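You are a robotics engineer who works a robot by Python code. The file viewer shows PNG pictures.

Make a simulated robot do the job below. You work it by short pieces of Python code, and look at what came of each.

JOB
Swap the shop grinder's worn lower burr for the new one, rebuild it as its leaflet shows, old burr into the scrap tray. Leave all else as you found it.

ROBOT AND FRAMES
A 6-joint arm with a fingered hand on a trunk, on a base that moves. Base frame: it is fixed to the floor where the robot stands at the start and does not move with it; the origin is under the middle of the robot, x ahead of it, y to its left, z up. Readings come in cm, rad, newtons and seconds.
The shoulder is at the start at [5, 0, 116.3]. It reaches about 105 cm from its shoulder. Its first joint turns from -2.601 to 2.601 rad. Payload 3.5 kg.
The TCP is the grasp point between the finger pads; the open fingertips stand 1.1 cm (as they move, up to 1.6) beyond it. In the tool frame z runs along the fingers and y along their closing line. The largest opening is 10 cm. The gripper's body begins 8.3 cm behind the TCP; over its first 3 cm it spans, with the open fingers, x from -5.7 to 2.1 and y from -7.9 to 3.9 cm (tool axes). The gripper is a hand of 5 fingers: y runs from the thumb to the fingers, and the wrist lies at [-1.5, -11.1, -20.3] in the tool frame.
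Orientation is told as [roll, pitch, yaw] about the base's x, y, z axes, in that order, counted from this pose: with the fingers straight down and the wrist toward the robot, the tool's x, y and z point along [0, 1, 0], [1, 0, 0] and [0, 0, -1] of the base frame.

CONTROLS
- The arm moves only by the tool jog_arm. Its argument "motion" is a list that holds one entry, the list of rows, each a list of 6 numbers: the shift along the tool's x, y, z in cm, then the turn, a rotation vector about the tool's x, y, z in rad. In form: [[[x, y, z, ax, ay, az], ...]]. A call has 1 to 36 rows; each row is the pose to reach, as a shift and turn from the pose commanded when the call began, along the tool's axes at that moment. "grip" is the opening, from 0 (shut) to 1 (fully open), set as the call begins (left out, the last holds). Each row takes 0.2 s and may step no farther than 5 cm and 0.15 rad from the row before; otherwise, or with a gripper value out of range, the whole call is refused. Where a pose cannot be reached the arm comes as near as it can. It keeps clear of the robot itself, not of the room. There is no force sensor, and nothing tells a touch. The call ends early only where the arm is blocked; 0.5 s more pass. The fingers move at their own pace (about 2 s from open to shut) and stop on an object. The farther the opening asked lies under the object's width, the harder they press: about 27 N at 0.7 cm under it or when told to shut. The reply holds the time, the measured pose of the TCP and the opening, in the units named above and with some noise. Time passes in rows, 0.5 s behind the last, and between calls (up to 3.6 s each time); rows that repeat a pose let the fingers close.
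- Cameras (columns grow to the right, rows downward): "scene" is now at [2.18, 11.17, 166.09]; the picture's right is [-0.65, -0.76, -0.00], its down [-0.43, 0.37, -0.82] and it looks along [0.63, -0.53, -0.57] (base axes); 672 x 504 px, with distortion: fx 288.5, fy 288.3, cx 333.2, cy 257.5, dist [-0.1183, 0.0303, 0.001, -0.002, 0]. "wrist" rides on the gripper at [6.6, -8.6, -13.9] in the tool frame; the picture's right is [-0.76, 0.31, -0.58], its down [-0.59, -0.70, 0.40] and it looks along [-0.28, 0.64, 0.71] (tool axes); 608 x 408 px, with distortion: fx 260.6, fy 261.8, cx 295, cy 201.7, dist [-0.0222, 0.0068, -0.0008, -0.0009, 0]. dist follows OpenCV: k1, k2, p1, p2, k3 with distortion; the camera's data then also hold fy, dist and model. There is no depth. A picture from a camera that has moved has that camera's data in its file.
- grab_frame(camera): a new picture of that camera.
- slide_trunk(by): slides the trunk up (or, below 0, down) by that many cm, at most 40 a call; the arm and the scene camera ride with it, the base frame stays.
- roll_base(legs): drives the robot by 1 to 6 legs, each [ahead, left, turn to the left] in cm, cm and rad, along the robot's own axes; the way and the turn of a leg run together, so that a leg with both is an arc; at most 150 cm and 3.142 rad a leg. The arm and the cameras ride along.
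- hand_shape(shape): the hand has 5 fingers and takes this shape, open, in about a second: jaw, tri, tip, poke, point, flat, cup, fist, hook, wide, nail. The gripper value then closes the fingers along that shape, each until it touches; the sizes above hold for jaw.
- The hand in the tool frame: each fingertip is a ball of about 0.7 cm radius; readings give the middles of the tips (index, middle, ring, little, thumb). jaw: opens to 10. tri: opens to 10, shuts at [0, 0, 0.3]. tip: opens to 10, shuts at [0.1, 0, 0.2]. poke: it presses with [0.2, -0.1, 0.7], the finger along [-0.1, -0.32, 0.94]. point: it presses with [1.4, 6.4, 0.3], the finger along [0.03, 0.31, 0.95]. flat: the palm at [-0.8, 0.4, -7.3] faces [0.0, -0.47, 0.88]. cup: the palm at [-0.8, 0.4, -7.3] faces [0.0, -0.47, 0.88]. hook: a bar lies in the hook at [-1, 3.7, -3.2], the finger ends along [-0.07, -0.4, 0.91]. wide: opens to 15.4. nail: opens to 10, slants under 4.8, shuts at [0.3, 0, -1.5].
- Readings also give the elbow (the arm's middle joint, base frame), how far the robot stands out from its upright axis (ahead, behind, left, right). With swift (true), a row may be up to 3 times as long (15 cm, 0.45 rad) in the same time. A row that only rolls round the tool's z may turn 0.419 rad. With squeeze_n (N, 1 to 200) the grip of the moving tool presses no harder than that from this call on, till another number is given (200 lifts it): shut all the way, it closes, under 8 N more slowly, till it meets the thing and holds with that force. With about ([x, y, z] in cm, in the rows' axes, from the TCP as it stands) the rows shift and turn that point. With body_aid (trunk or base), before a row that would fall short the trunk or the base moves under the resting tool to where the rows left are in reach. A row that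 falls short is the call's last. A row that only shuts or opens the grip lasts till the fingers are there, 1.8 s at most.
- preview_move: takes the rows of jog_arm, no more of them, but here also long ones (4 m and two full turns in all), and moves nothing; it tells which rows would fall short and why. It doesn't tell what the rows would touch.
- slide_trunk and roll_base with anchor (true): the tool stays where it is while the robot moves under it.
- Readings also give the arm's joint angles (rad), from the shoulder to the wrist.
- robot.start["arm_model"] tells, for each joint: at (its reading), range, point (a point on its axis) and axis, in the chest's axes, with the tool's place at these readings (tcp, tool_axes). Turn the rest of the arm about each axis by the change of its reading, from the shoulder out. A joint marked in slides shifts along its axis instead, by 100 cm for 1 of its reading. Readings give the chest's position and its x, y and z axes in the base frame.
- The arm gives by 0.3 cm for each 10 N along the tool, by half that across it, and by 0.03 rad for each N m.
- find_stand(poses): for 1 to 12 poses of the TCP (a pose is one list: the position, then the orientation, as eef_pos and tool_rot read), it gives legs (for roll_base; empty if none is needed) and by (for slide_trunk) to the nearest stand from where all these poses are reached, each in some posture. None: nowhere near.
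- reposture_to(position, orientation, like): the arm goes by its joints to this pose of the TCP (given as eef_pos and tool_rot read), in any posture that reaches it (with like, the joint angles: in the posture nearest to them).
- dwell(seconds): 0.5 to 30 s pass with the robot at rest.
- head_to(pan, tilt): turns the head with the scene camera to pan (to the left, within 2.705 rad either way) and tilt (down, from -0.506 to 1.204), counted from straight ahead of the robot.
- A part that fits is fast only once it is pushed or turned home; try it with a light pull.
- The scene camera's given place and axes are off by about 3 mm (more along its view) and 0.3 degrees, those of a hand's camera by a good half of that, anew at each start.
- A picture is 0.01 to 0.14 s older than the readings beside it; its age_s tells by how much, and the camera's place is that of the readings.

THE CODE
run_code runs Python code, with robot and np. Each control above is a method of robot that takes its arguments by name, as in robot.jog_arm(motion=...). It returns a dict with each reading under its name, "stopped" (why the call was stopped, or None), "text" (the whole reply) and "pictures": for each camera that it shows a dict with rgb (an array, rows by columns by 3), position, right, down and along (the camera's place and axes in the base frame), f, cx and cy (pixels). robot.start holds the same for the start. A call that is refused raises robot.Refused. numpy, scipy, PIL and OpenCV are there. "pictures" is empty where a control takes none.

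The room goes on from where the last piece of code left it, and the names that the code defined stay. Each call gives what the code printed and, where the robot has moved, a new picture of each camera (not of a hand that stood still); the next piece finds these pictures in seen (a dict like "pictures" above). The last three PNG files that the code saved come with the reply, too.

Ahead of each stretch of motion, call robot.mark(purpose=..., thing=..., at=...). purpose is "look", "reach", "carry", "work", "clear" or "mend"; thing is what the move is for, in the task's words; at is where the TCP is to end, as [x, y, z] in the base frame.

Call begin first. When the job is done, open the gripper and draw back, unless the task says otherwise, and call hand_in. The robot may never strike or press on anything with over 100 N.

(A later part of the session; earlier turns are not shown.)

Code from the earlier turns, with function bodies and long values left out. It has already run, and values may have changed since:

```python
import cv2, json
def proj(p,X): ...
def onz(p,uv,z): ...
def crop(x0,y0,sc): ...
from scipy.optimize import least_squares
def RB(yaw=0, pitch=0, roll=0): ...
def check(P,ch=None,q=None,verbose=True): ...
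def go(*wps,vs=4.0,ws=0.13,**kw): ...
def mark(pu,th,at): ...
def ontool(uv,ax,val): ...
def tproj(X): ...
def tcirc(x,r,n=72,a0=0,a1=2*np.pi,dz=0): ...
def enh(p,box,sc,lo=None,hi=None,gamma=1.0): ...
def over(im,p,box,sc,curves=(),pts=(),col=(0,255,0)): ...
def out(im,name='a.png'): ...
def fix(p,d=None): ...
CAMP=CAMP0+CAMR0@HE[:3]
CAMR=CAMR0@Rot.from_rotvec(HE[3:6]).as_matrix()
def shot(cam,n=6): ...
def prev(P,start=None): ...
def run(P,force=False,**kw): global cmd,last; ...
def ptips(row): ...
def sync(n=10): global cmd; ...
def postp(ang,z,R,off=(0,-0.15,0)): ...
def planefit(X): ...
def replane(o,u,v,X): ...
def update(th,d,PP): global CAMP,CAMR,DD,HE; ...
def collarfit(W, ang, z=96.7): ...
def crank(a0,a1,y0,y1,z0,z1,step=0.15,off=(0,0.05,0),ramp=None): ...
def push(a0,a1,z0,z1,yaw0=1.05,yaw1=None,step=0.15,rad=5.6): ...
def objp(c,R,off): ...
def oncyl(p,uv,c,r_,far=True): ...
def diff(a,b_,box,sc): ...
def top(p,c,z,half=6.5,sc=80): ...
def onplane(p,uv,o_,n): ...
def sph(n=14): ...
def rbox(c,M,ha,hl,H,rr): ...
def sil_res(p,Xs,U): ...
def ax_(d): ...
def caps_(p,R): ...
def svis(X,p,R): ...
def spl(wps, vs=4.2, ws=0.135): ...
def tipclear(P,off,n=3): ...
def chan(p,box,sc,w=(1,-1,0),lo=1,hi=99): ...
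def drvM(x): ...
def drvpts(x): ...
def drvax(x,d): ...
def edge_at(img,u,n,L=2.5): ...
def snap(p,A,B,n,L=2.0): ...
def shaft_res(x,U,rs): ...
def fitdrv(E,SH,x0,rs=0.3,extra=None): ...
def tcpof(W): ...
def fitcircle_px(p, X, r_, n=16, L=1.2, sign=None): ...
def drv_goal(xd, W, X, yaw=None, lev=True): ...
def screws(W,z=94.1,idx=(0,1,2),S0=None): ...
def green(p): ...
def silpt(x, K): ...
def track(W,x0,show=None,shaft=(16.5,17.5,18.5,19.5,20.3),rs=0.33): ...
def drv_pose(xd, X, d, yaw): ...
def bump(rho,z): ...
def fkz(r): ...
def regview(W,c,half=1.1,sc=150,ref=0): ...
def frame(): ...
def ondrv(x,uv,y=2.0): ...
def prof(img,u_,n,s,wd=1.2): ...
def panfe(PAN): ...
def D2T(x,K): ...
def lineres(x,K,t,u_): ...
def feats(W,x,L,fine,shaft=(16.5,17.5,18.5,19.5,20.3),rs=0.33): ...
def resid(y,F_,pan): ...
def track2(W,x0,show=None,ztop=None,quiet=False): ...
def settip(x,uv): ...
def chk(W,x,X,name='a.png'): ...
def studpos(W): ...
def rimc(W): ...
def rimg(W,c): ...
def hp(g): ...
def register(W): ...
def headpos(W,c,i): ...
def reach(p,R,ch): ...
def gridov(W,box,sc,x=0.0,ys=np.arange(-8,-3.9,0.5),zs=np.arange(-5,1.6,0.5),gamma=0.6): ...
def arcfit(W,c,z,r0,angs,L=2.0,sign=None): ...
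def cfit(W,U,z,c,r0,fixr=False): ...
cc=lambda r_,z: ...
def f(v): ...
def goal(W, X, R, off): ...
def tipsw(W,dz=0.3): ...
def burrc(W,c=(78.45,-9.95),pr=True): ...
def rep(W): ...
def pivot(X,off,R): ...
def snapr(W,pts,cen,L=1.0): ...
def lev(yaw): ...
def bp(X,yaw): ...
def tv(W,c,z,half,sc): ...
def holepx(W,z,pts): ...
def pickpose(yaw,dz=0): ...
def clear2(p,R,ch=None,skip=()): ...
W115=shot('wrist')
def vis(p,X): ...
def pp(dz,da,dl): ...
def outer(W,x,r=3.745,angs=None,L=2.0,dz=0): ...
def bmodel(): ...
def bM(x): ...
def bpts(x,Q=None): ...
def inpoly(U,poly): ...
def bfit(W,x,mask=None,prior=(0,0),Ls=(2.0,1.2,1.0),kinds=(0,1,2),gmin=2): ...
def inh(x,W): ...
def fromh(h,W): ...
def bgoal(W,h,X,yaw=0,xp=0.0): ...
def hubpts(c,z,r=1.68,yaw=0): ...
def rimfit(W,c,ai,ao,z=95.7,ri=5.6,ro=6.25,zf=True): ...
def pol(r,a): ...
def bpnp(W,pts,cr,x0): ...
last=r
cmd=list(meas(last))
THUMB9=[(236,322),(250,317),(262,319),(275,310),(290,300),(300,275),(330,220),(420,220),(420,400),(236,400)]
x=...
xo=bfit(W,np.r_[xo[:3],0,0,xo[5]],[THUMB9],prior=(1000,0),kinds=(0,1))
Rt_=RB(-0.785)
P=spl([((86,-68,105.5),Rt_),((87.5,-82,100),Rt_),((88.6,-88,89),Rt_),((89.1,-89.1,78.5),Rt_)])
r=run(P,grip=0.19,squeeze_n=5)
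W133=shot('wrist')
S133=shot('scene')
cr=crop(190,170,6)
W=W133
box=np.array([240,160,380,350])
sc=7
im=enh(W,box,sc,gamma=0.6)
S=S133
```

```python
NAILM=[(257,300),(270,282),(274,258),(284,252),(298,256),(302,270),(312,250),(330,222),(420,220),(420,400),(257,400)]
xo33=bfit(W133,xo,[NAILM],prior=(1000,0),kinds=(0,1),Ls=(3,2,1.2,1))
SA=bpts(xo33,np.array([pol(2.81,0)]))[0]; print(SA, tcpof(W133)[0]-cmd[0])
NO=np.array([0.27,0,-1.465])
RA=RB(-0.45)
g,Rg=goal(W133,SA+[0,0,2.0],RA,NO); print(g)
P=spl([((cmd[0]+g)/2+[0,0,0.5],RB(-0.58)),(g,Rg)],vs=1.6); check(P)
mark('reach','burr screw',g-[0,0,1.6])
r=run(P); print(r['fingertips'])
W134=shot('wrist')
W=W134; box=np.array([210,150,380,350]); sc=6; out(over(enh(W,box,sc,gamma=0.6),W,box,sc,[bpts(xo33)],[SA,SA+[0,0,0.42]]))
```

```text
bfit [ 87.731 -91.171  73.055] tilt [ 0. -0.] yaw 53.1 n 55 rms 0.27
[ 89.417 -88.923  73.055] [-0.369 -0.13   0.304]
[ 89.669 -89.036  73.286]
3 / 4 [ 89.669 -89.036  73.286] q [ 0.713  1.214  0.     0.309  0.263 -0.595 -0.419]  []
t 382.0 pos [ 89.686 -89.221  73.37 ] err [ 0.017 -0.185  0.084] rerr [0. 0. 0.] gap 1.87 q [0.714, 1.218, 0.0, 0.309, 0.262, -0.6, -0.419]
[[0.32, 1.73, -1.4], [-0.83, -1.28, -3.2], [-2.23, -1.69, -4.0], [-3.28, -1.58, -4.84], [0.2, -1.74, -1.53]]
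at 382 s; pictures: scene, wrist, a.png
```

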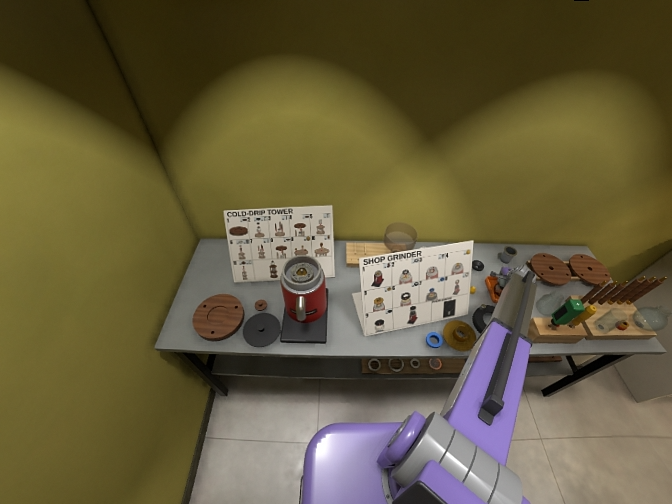

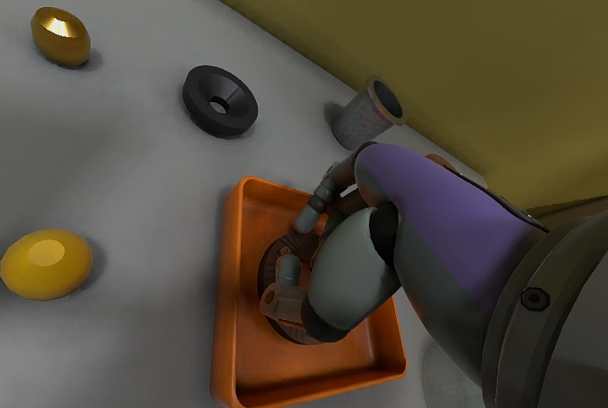

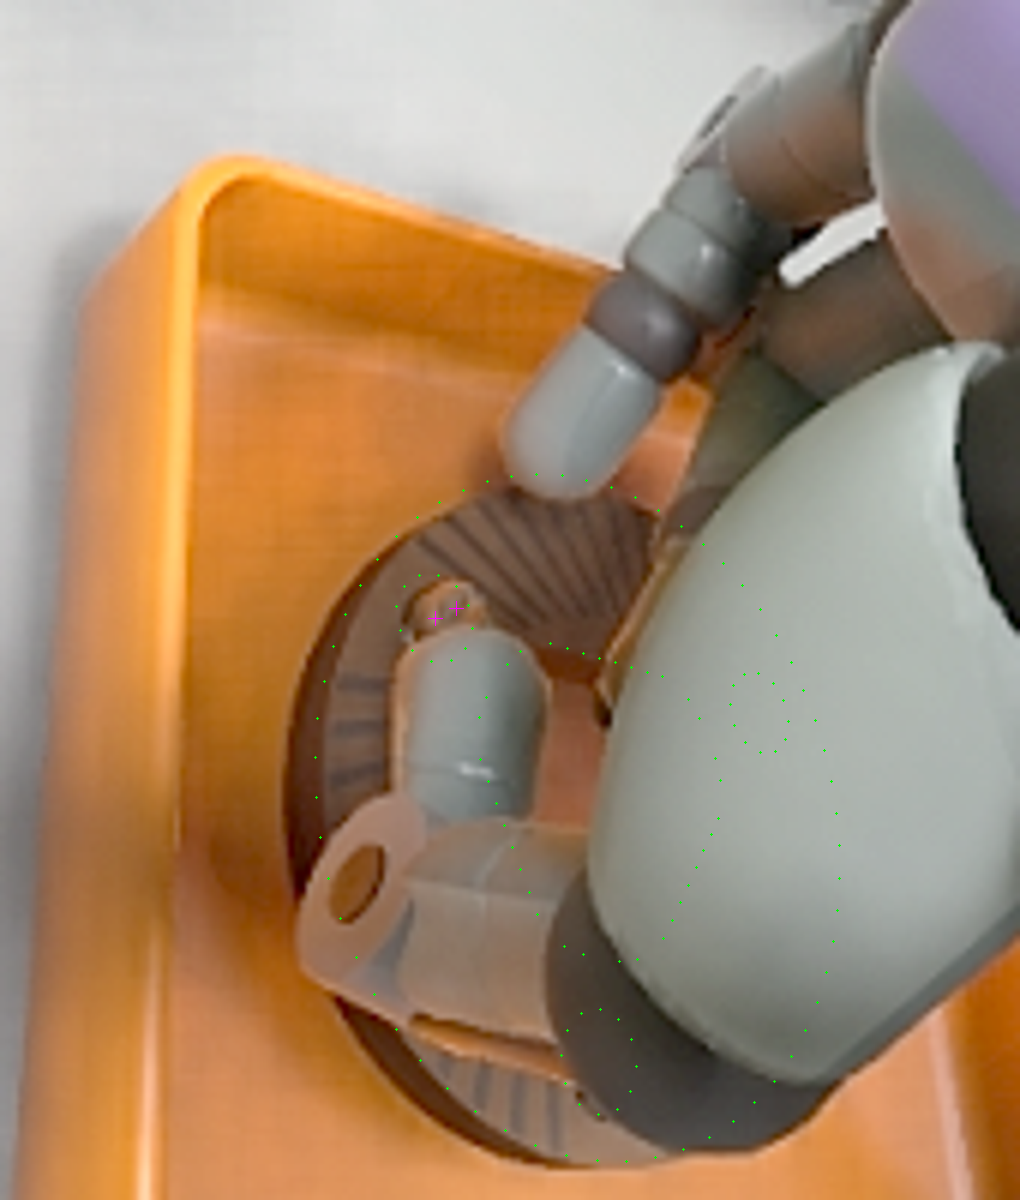

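```python
W=W134; box=np.array([255,220,325,290]); sc=14
NAILM2=[(257,300),(270,280),(274,256),(284,252),(298,254),(304,262),(318,238),(330,222),(420,220),(420,400),(257,400)]
IDXM=[(292,222),(296,233),(306,235),(320,220),(310,200)]
xo34=bfit(W,xo33,[NAILM2,IDXM],prior=(1000,0),kinds=(0,2),Ls=(2.5,1.5,1.2,1))
xo34b=bfit(W,xo33,[NAILM2,IDXM],prior=(1000,30),kinds=(0,2),Ls=(2.5,1.5,1.2,1))
SA=bpts(xo34b,np.array([pol(2.81,0)]))[0]
out(over(enh(W,box,sc,gamma=0.7),W,box,sc,[bpts(xo34b),tcirc(np.r_[SA+[0,0,0.42],0,0],0.37,24)],[SA,SA+[0,0,0.42]]))
W=W133; box=np.array([232,246,262,276]); out(over(enh(W,box,20,gamma=0.7),W,box,20,[bpts(xo33)],[]),'b.png')
```

```text
bfit [ 87.696 -91.362  72.877] tilt [ 0. -0.] yaw 52.5 n 20 rms 0.28
bfit [ 87.626 -91.258  73.055] tilt [ 0. -0.] yaw 52.2 n 19 rms 0.23
at 382 s; pictures: a.png, b.png
```

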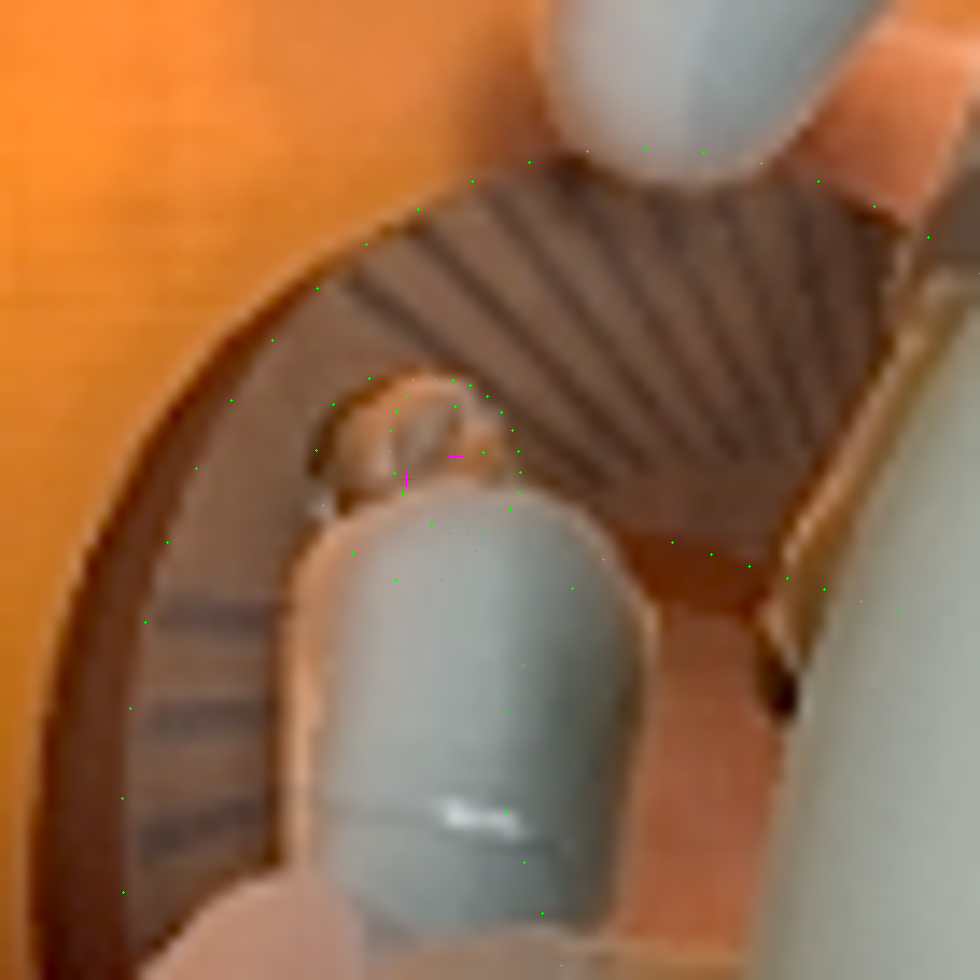

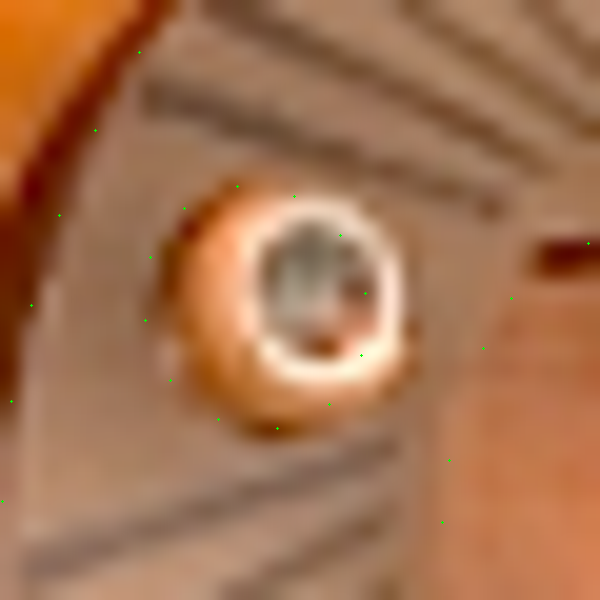

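```python
SA=(bpts(xo34b,np.array([pol(2.81,0)]))[0]*2+bpts(xo34,np.array([pol(2.81,0)]))[0])/3; print(SA)
pt,Rt=tcpof(W134); print('now',Rt.T@(SA-pt)-NO)
g,Rg=goal(W134,SA+[0,0,0.55],RA,NO); print(g-cmd[0])
r=go((np.r_[g[:2],g[2]+0.7],cmd[1]),(g,cmd[1]),vs=0.8); print(r['fingertips'])
W135=shot('wrist',4)
W=W135; box=np.array([255,200,335,290]); sc=12; out(over(enh(W,box,sc,gamma=0.6),W,box,sc,[bpts(xo34b)],[SA,SA+[0,0,0.42]]))
```

```text
[ 89.366 -89.068  72.996]
now [-0.178 -0.271  1.864]
[-0.323 -0.044 -1.314]
t 382.7 pos [ 89.46  -89.163  72.66 ] err [ 0.114 -0.082  0.688] rerr [ 1. -2. -4.] gap 1.91 q [0.716, 1.206, 0.0, 0.311, 0.269, -0.585, -0.424]
[[0.33, 1.7, -1.5], [-0.83, -1.28, -3.2], [-2.23, -1.69, -4.0], [-3.28, -1.58, -4.84], [0.2, -1.74, -1.53]]
at 383 s; pictures: scene, wrist, a.png
```

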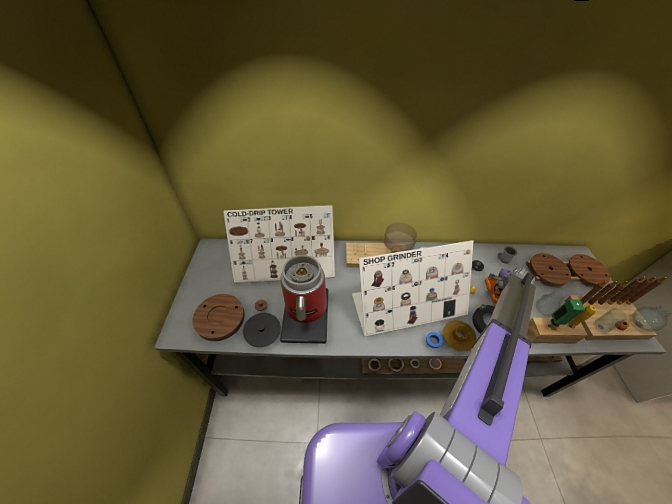

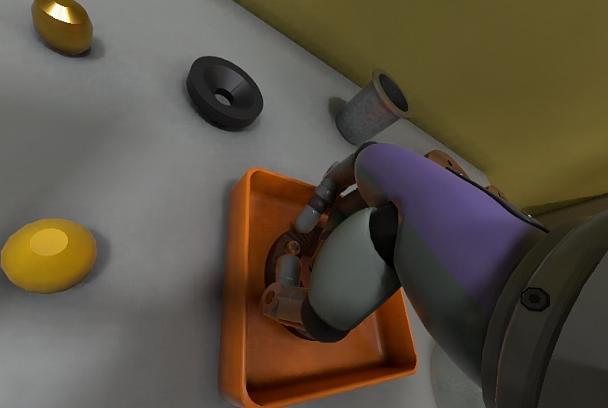

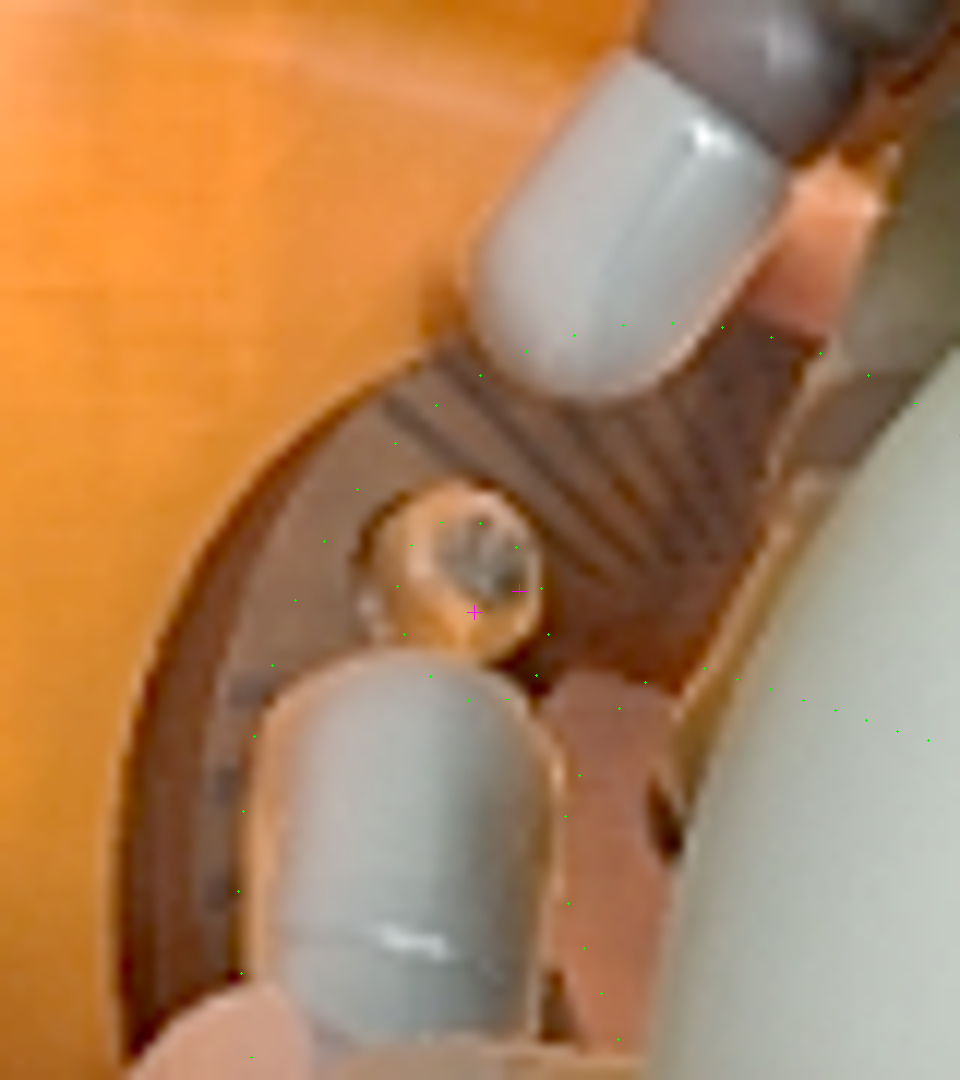

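```python
def trayrim(a0=81.9,a1=93.4,l0=-97.5,l1=-85.4,z=74.8):
    C=np.array([[a0,l0,z],[a1,l0,z],[a1,l1,z],[a0,l1,z],[a0,l0,z]]); return np.concatenate([np.linspace(C[i],C[i+1],24) for i in range(4)])
box=np.array([200,140,360,340]); sc=5
ims=[over(enh(W,box,sc,gamma=0.6),W,box,sc,[vis(W,trayrim()),bpts(xo34b)]) for W in (W134,W135)]
out(np.hstack(ims))
print(tcpof(W134)[0],tcpof(W135)[0],tipsw(W135,0)[[0,4]])
xo35=bfit(W135,xo34b+[0,0.25,0,0,0,0],[NAILM2,IDXM],prior=(1000,0),kinds=(0,2),Ls=(2.5,1.5,1.2,1))
S135=shot('scene'); out(enh(S135,np.array([470,235,550,315]),12,gamma=0.7),'b.png')
```

```text
[ 89.572 -89.267  73.394] [ 89.56  -89.035  72.503] [[ 91.234 -89.469  74.006]
 [ 88.076 -88.097  74.029]]
bfit [ 87.58  -90.777  73.403] tilt [ 0. -0.] yaw 48.9 n 17 rms 0.26
at 383 s; pictures: a.png, b.png
```

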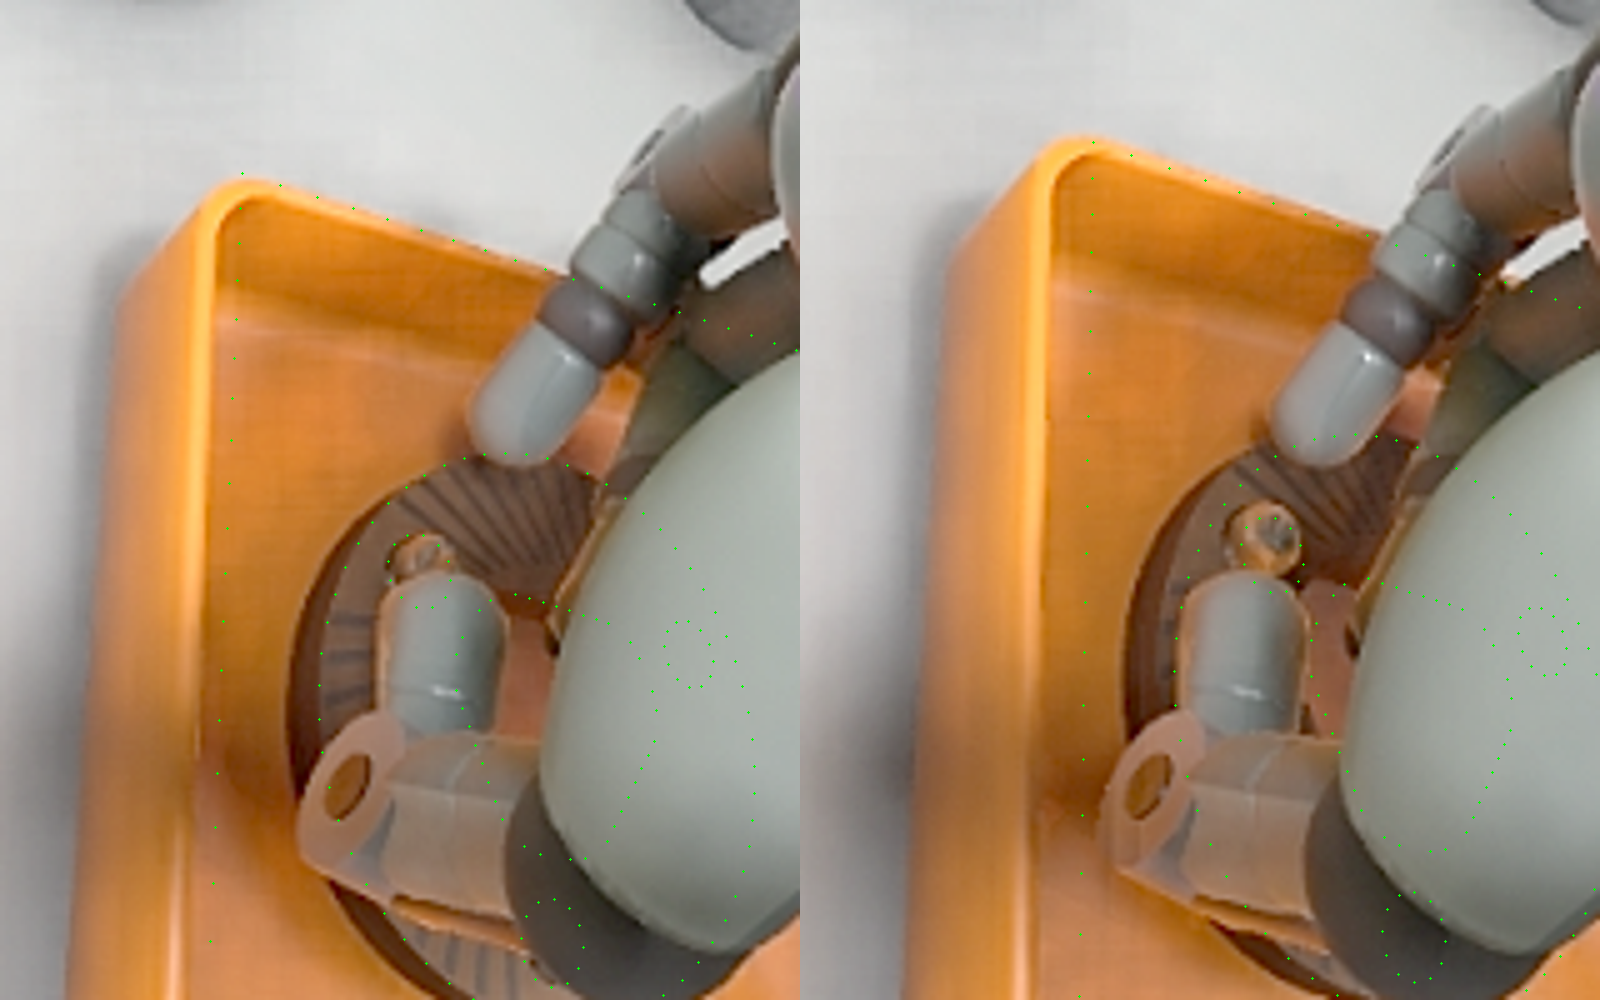

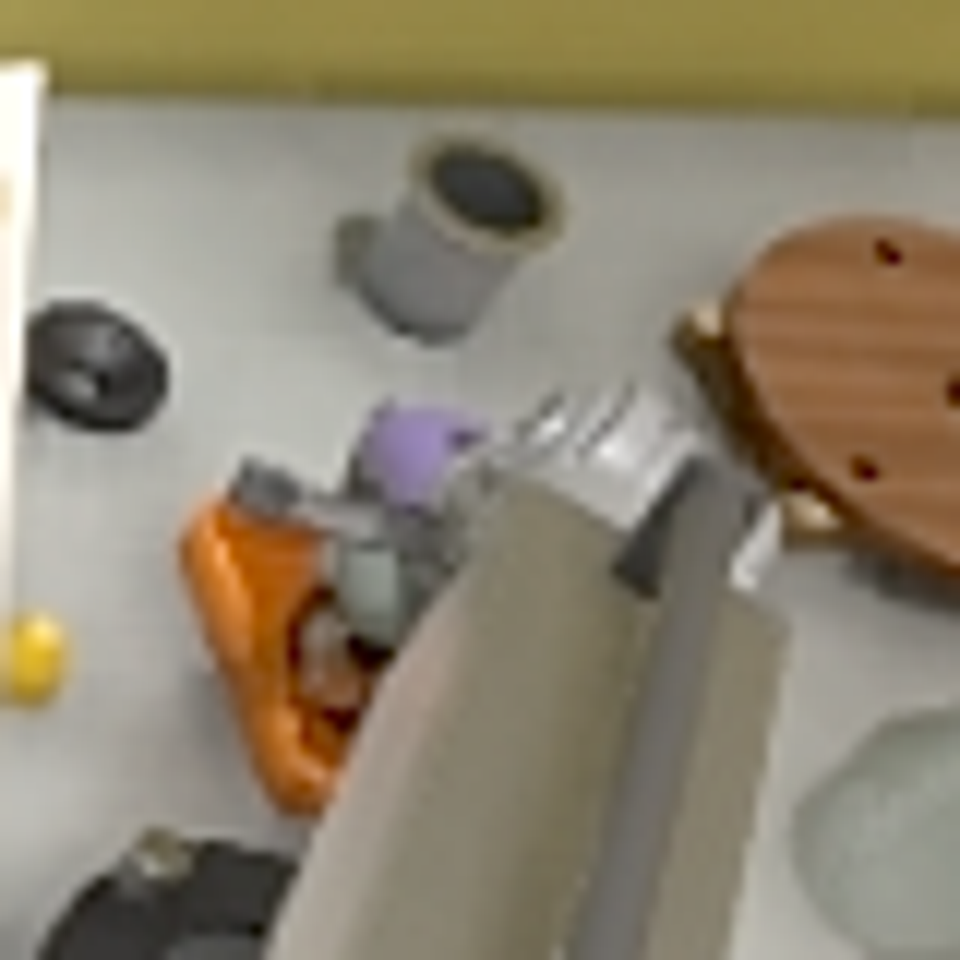

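```python
g=cmd[0]+cmd[1]@[-0.08,-0.07,0]+[0,0,0.32]
r=run([(g,cmd[1])]*7,grip=0,squeeze_n=5); print(r['fingertips'])
W136=shot('wrist',4)
W=W136; box=np.array([255,200,335,290]); sc=12; out(enh(W,box,sc,gamma=0.6))
```

```text
t 384.8 pos [ 89.285 -89.172  72.56 ] err [ 0.038 -0.05   0.268] rerr [ 3. -0. -1.] gap 0.12 q [0.716, 1.208, 0.0, 0.309, 0.267, -0.59, -0.424]
[[0.53, 0.65, -1.63], [-0.78, -1.51, -4.02], [-2.31, -1.9, -4.91], [-3.16, -1.65, -5.66], [0.31, -1.01, -1.58]]
at 385 s; pictures: scene, wrist, a.png
```

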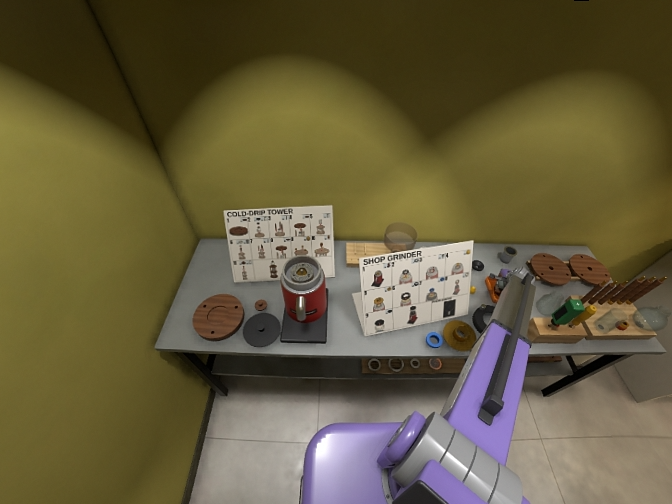

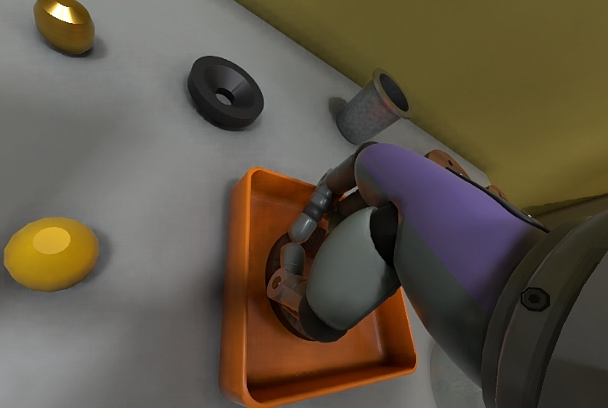

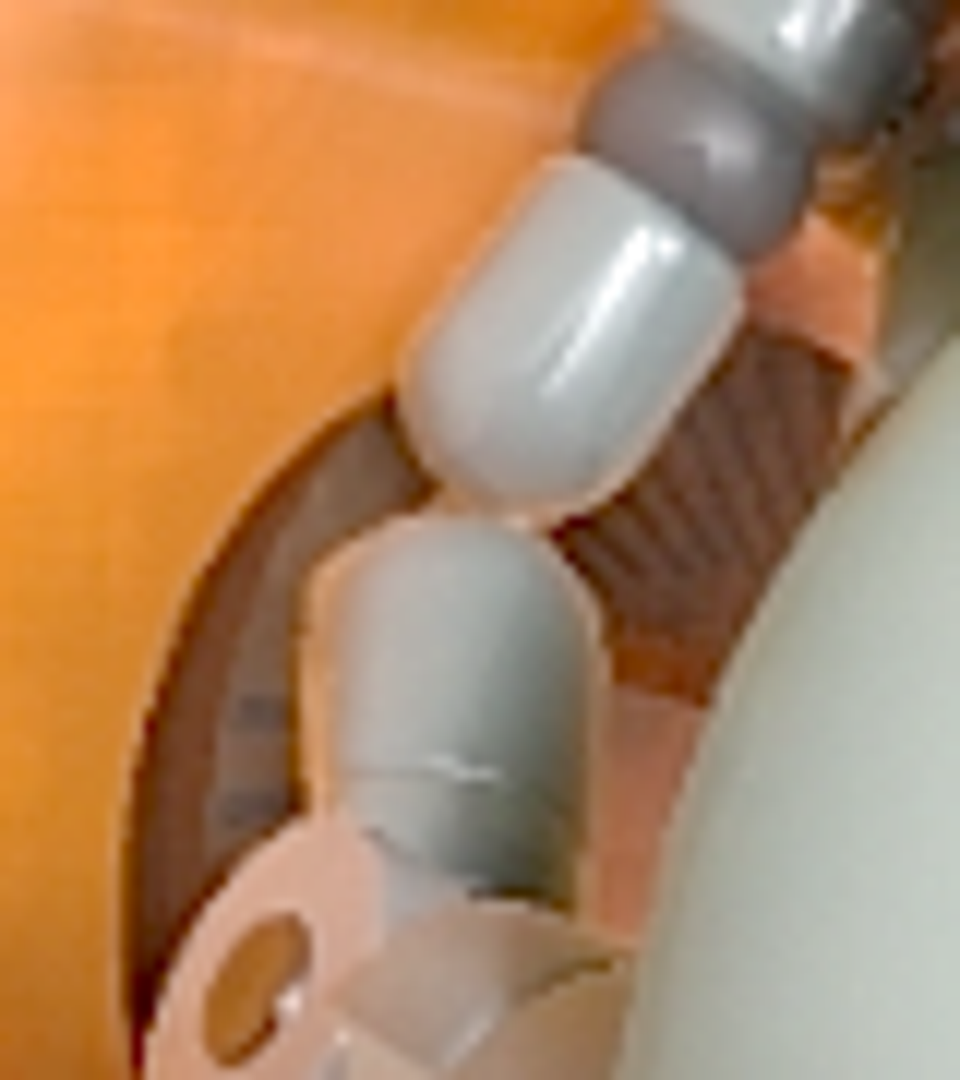

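```python
p0=cmd[0].copy()
mark('carry','burr screw',p0+[0,0,3.4])
r=run([(p0+[0,0,z],cmd[1]) for z in (0.8,1.6,2.4,3.4)]); print(r['fingertips'])
W137=shot('wrist',4)
W=W137; box=np.array([245,200,335,300]); sc=11; out(enh(W,box,sc,gamma=0.6))
```

```text
t 386.0 pos [ 89.251 -88.985  75.74 ] err [0.003 0.138 0.048] rerr [ 2.  1. -1.] gap 0.13 q [0.717, 1.243, 0.0, 0.297, 0.253, -0.625, -0.408]
[[0.35, 0.68, -1.62], [-0.78, -1.51, -4.02], [-2.3, -1.75, -4.92], [-3.24, -1.61, -5.64], [0.35, -0.85, -1.59]]
at 386 s; pictures: scene, wrist, a.png
```

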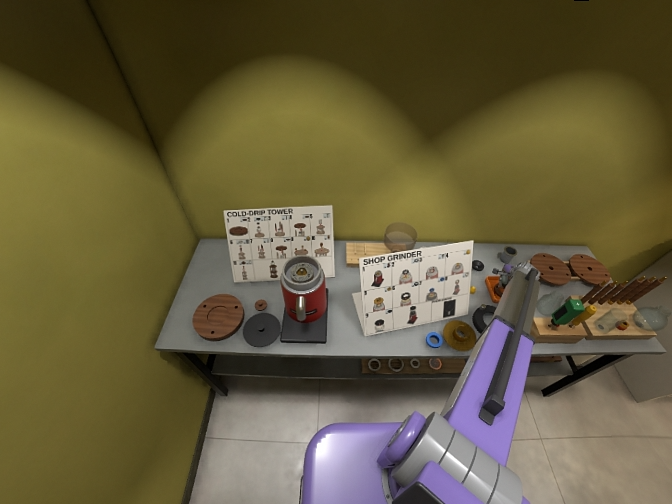

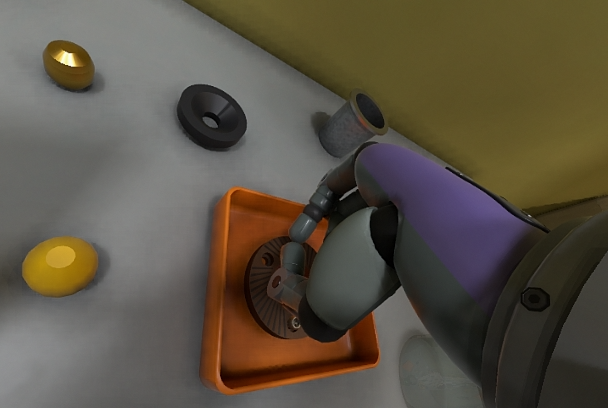

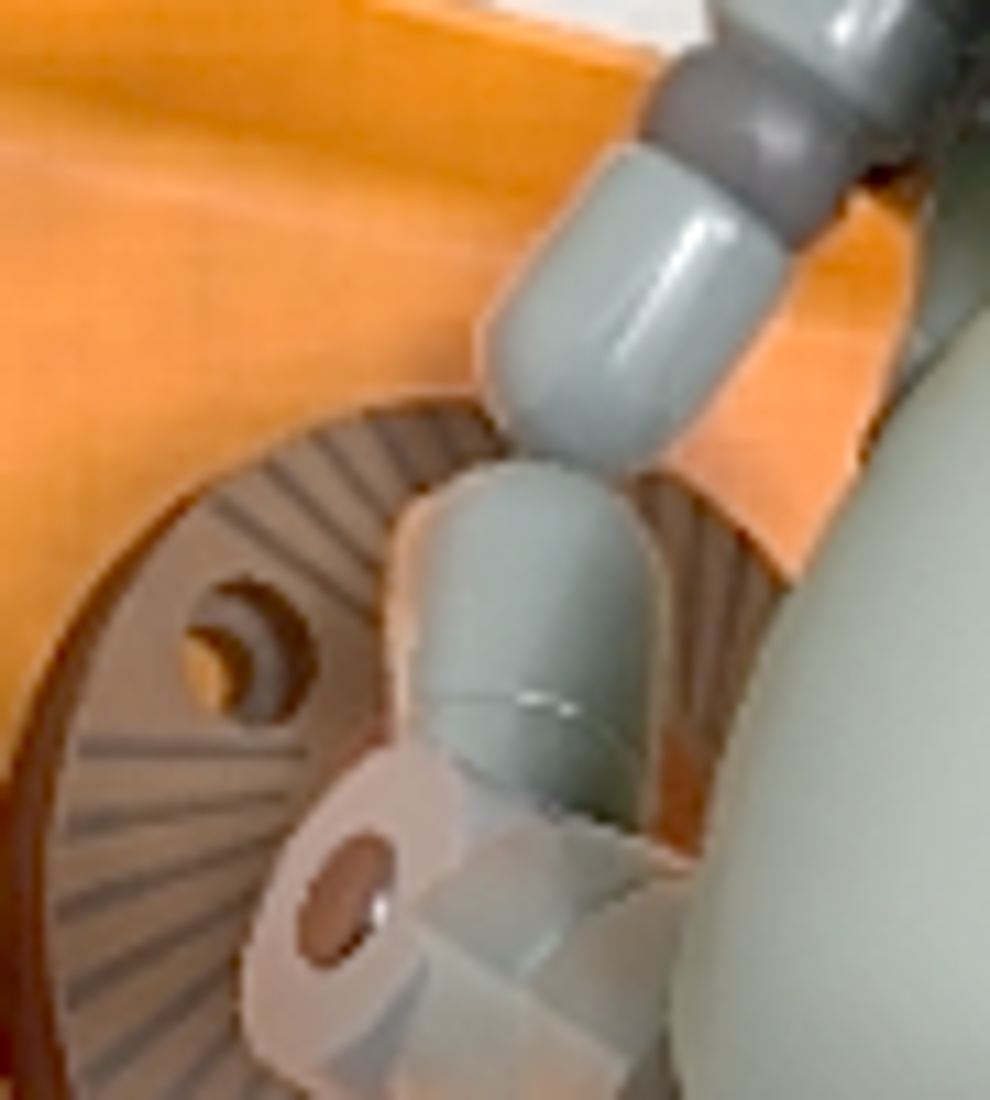

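```python
W137=shot('wrist',10); S137=shot('scene',10)
out(enh(W137,np.array([185,175,395,405]),5,gamma=0.6))
S=S137; box=np.array([475,262,530,312]); sc=18
pt,Rt=tcpof(W137)
out(over(enh(S,box,sc,gamma=0.6),S,box,sc,[],[pt+Rt@[0.35,0,-0.3]]),'b.png')
```

```text
at 386 s; pictures: a.png, b.png
```

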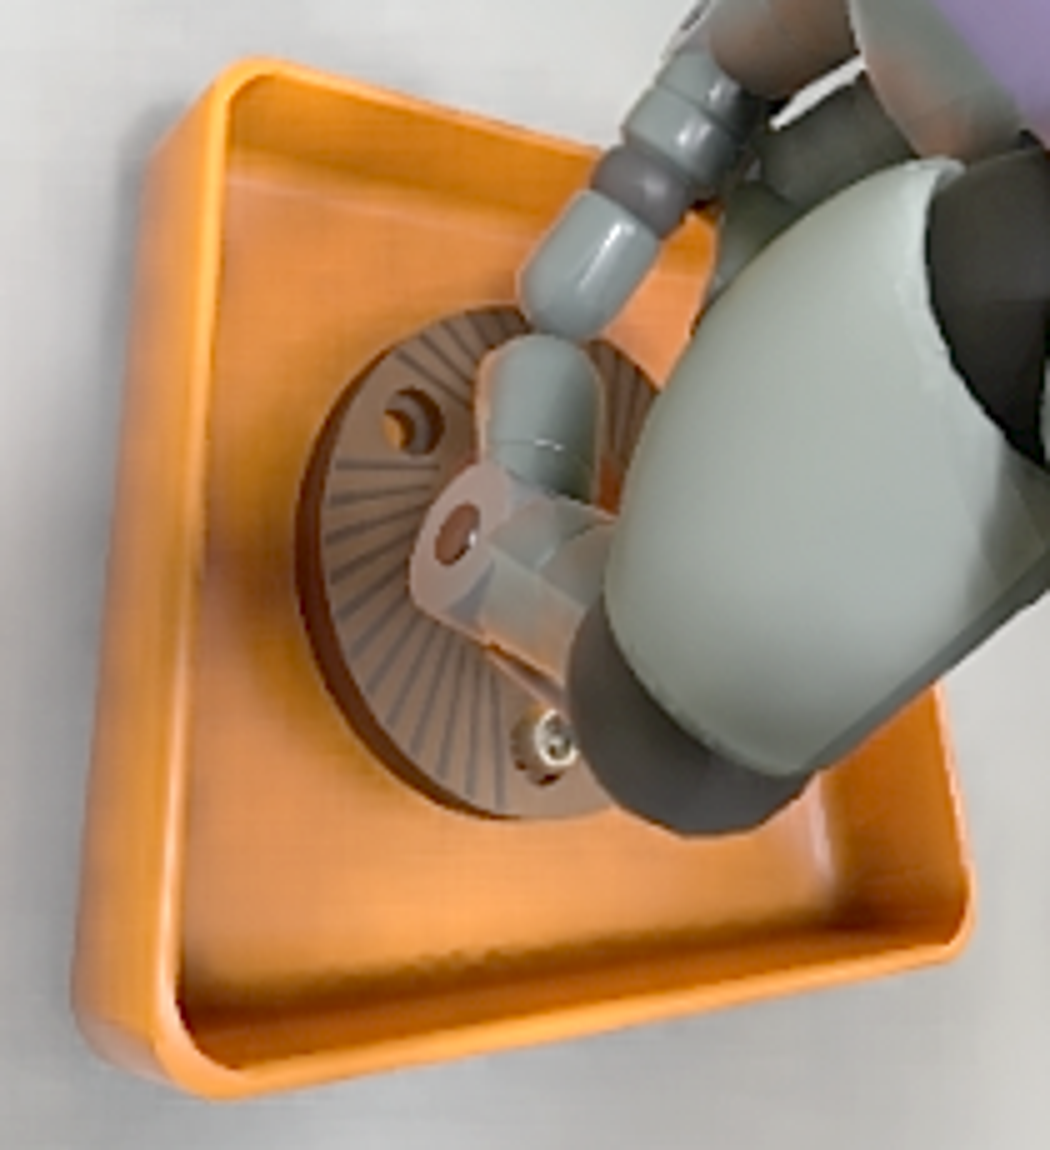

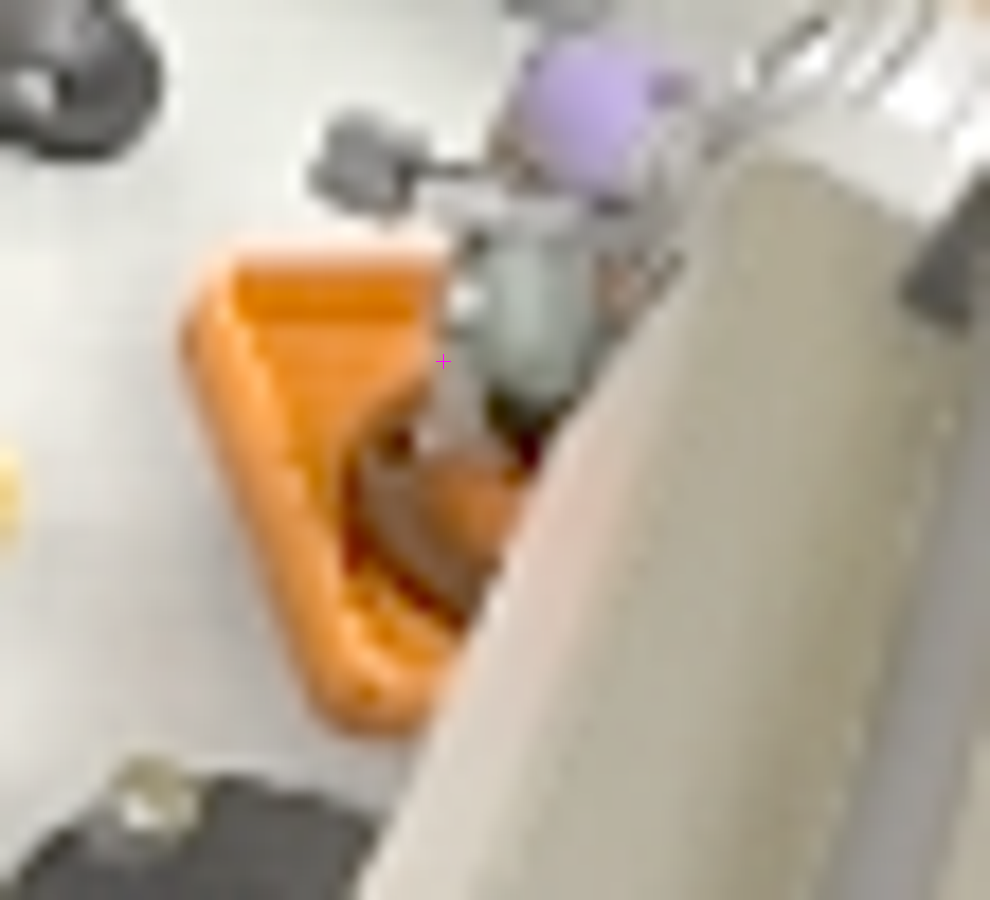

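```python
W=W137; cr=crop(185,175,5)
NAILS=[(266,290),(268,276),(280,266),(280,247),(289,240),(288,228),(298,212),(312,190),(420,190),(420,345),(315,345),(303,330),(297,315),(283,306),(270,297)]
x=bpnp(W,[(2.82,0,(413,422)),(2.82,120,(541,747)),(3.745,180-12,(600,818))][:2]+[(2.82,0,(413,422))],cr,xo34b) if False else None
xo37=bfit(W,np.r_[87.7,-91.1,73.2,0,0,np.radians(52.5)],[NAILS],prior=(1000,0),kinds=(0,2),Ls=(3,2,1.2,1))
box=np.array([235,220,345,350]); sc=9
out(over(enh(W,box,sc,gamma=0.6),W,box,sc,[bpts(xo37)]))
Hh=bpts(xo37,np.array([pol(2.81,0)]))[0]; pt,Rt=tcpof(W); print(Hh,pt,Rt.T@(Hh-pt))
W=W136; out(over(enh(W,box,sc,gamma=0.6),W,box,sc,[bpts(xo37)]),'b.png'); print(tcpof(W136)[0])
```

```text
bfit [ 87.619 -91.294  72.955] tilt [ 0. -0.] yaw 54.9 n 55 rms 0.27
[ 89.234 -88.995  72.955] [ 89.19  -89.073  75.705] [0.091 0.008 2.749]
[ 89.474 -89.035  72.709]
at 386 s; pictures: a.png, b.png
```

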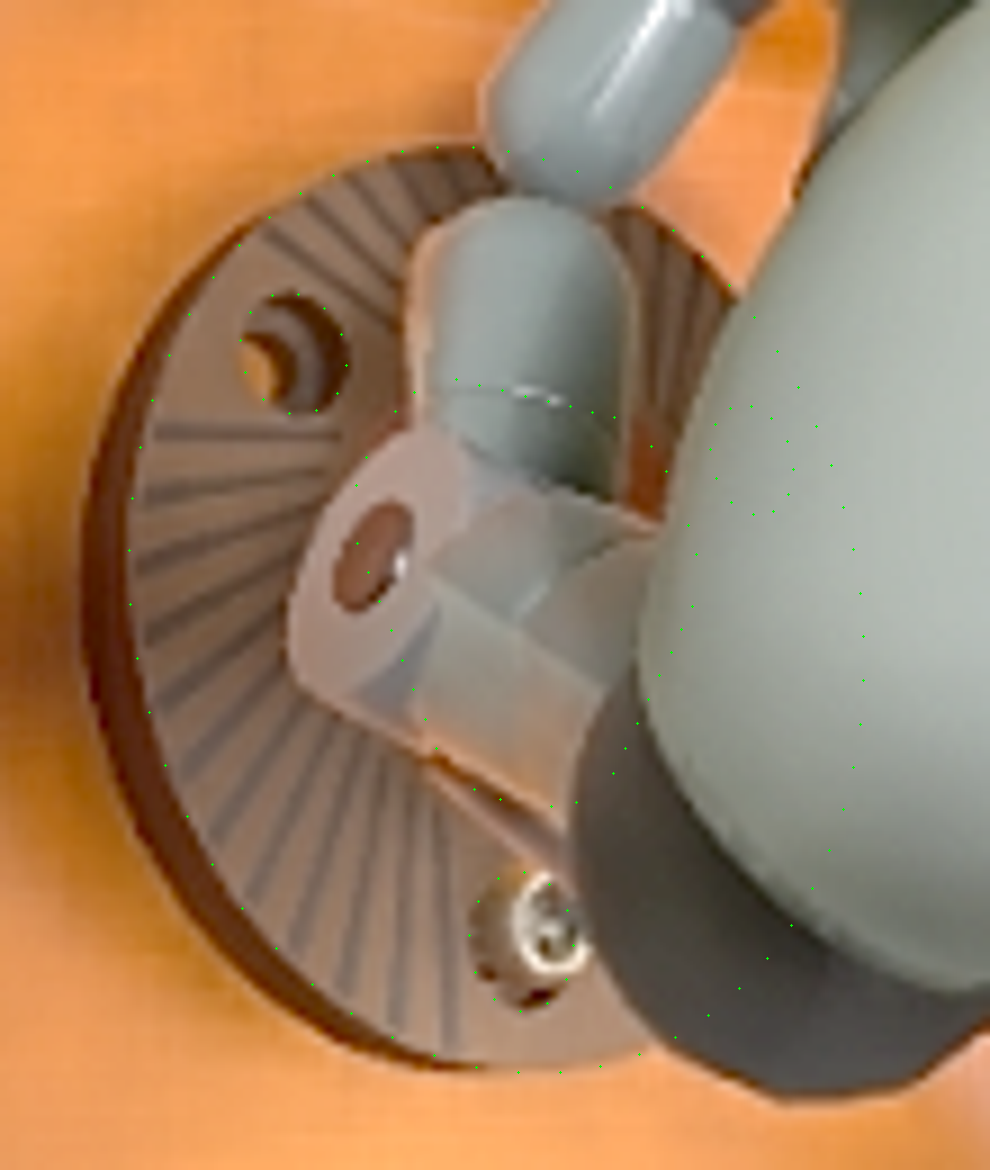

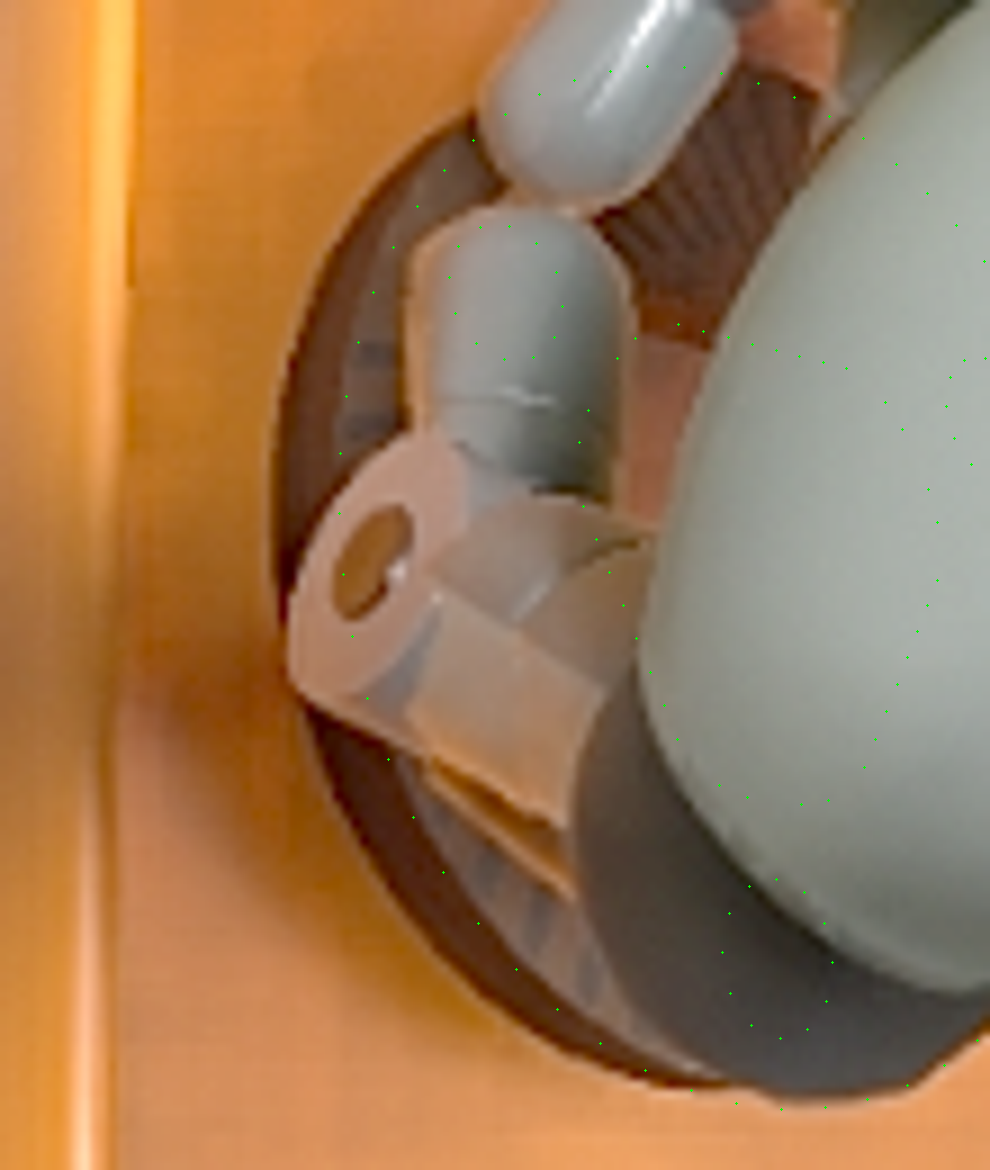

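```python
def fitpts(W,x0,sets,free=(0,1,2)):
    # sets: [(uv list, curve in burr coords)]
    x0=np.array(x0,float); fr=list(free)
    def f(y):
        x=x0.copy(); x[fr]=y; o=[]
        for U,Cq in sets:
            Cc=proj(W,bpts(x,Cq))
            for u_ in U:
                d=Cc-u_; i=min(max(np.argmin((d**2).sum(1)),1),len(Cc)-2); t=Cc[i+1]-Cc[i-1]; t/=np.linalg.norm(t); o.append(d[i,0]*t[1]-d[i,1]*t[0])
        return np.array(o)
    o=least_squares(f,x0[fr],loss='soft_l1',f_scale=0.3); x=x0.copy(); x[fr]=o.x; print('fitpts',x[:3],np.degrees(x[3:]).round(1),o.fun.round(1)); return x
OUT=np.array([pol(3.745,a) for a in np.arange(0,361,1.)])
def flat(a): return np.linspace(pol(1.86,a-36),pol(1.86,a+36),60)
W=W136; cr=crop(235,220,9); cen=np.array(cr(760,500))
U=snapr(W,[cr(*u) for u in [(440,160),(400,215),(365,290),(345,360),(335,430),(402,775),(440,865),(490,935),(550,995),(620,1043),(680,1068),(760,66),(790,80),(812,96)]],cen,1.0)
U2=[edge_at(W['rgb'],cr(*u),(0.25,-0.97),1.2)[0] for u in [(655,296),(680,302),(705,308)]]
xo36=fitpts(W,xo37,[(U,OUT),(U2,flat(-60))])
Hh=bpts(xo36,np.array([pol(2.81,0)]))[0]; pt,Rt=tcpof(W); print('hole in tool',Rt.T@(Hh-pt), proj(W,Hh))
out(over(enh(W,box,sc,gamma=0.6),W,box,sc,[bpts(xo36)],[Hh]),'b.png')
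W=W135; cr=crop(255,200,12)
ims=[enh(w_,np.array([275,220,315,270]),14,gamma=0.6) for w_ in (W135,W136,W137)]
out(np.hstack(ims),'a.png')
```

```text
fitpts [ 87.735 -91.173  73.1  ] [ 0.  -0.  54.9] [ 0.  -0.1 -0.2  0.1  0.4 -0.2 -0.  -0.   0.1 -0.   0.7 -0.5 -0.2 -0.3  0.4  0.7  1.4]
hole in tool [ 0.091 -0.181 -0.391] [290.557 249.447]
at 386 s; pictures: b.png, a.png
```

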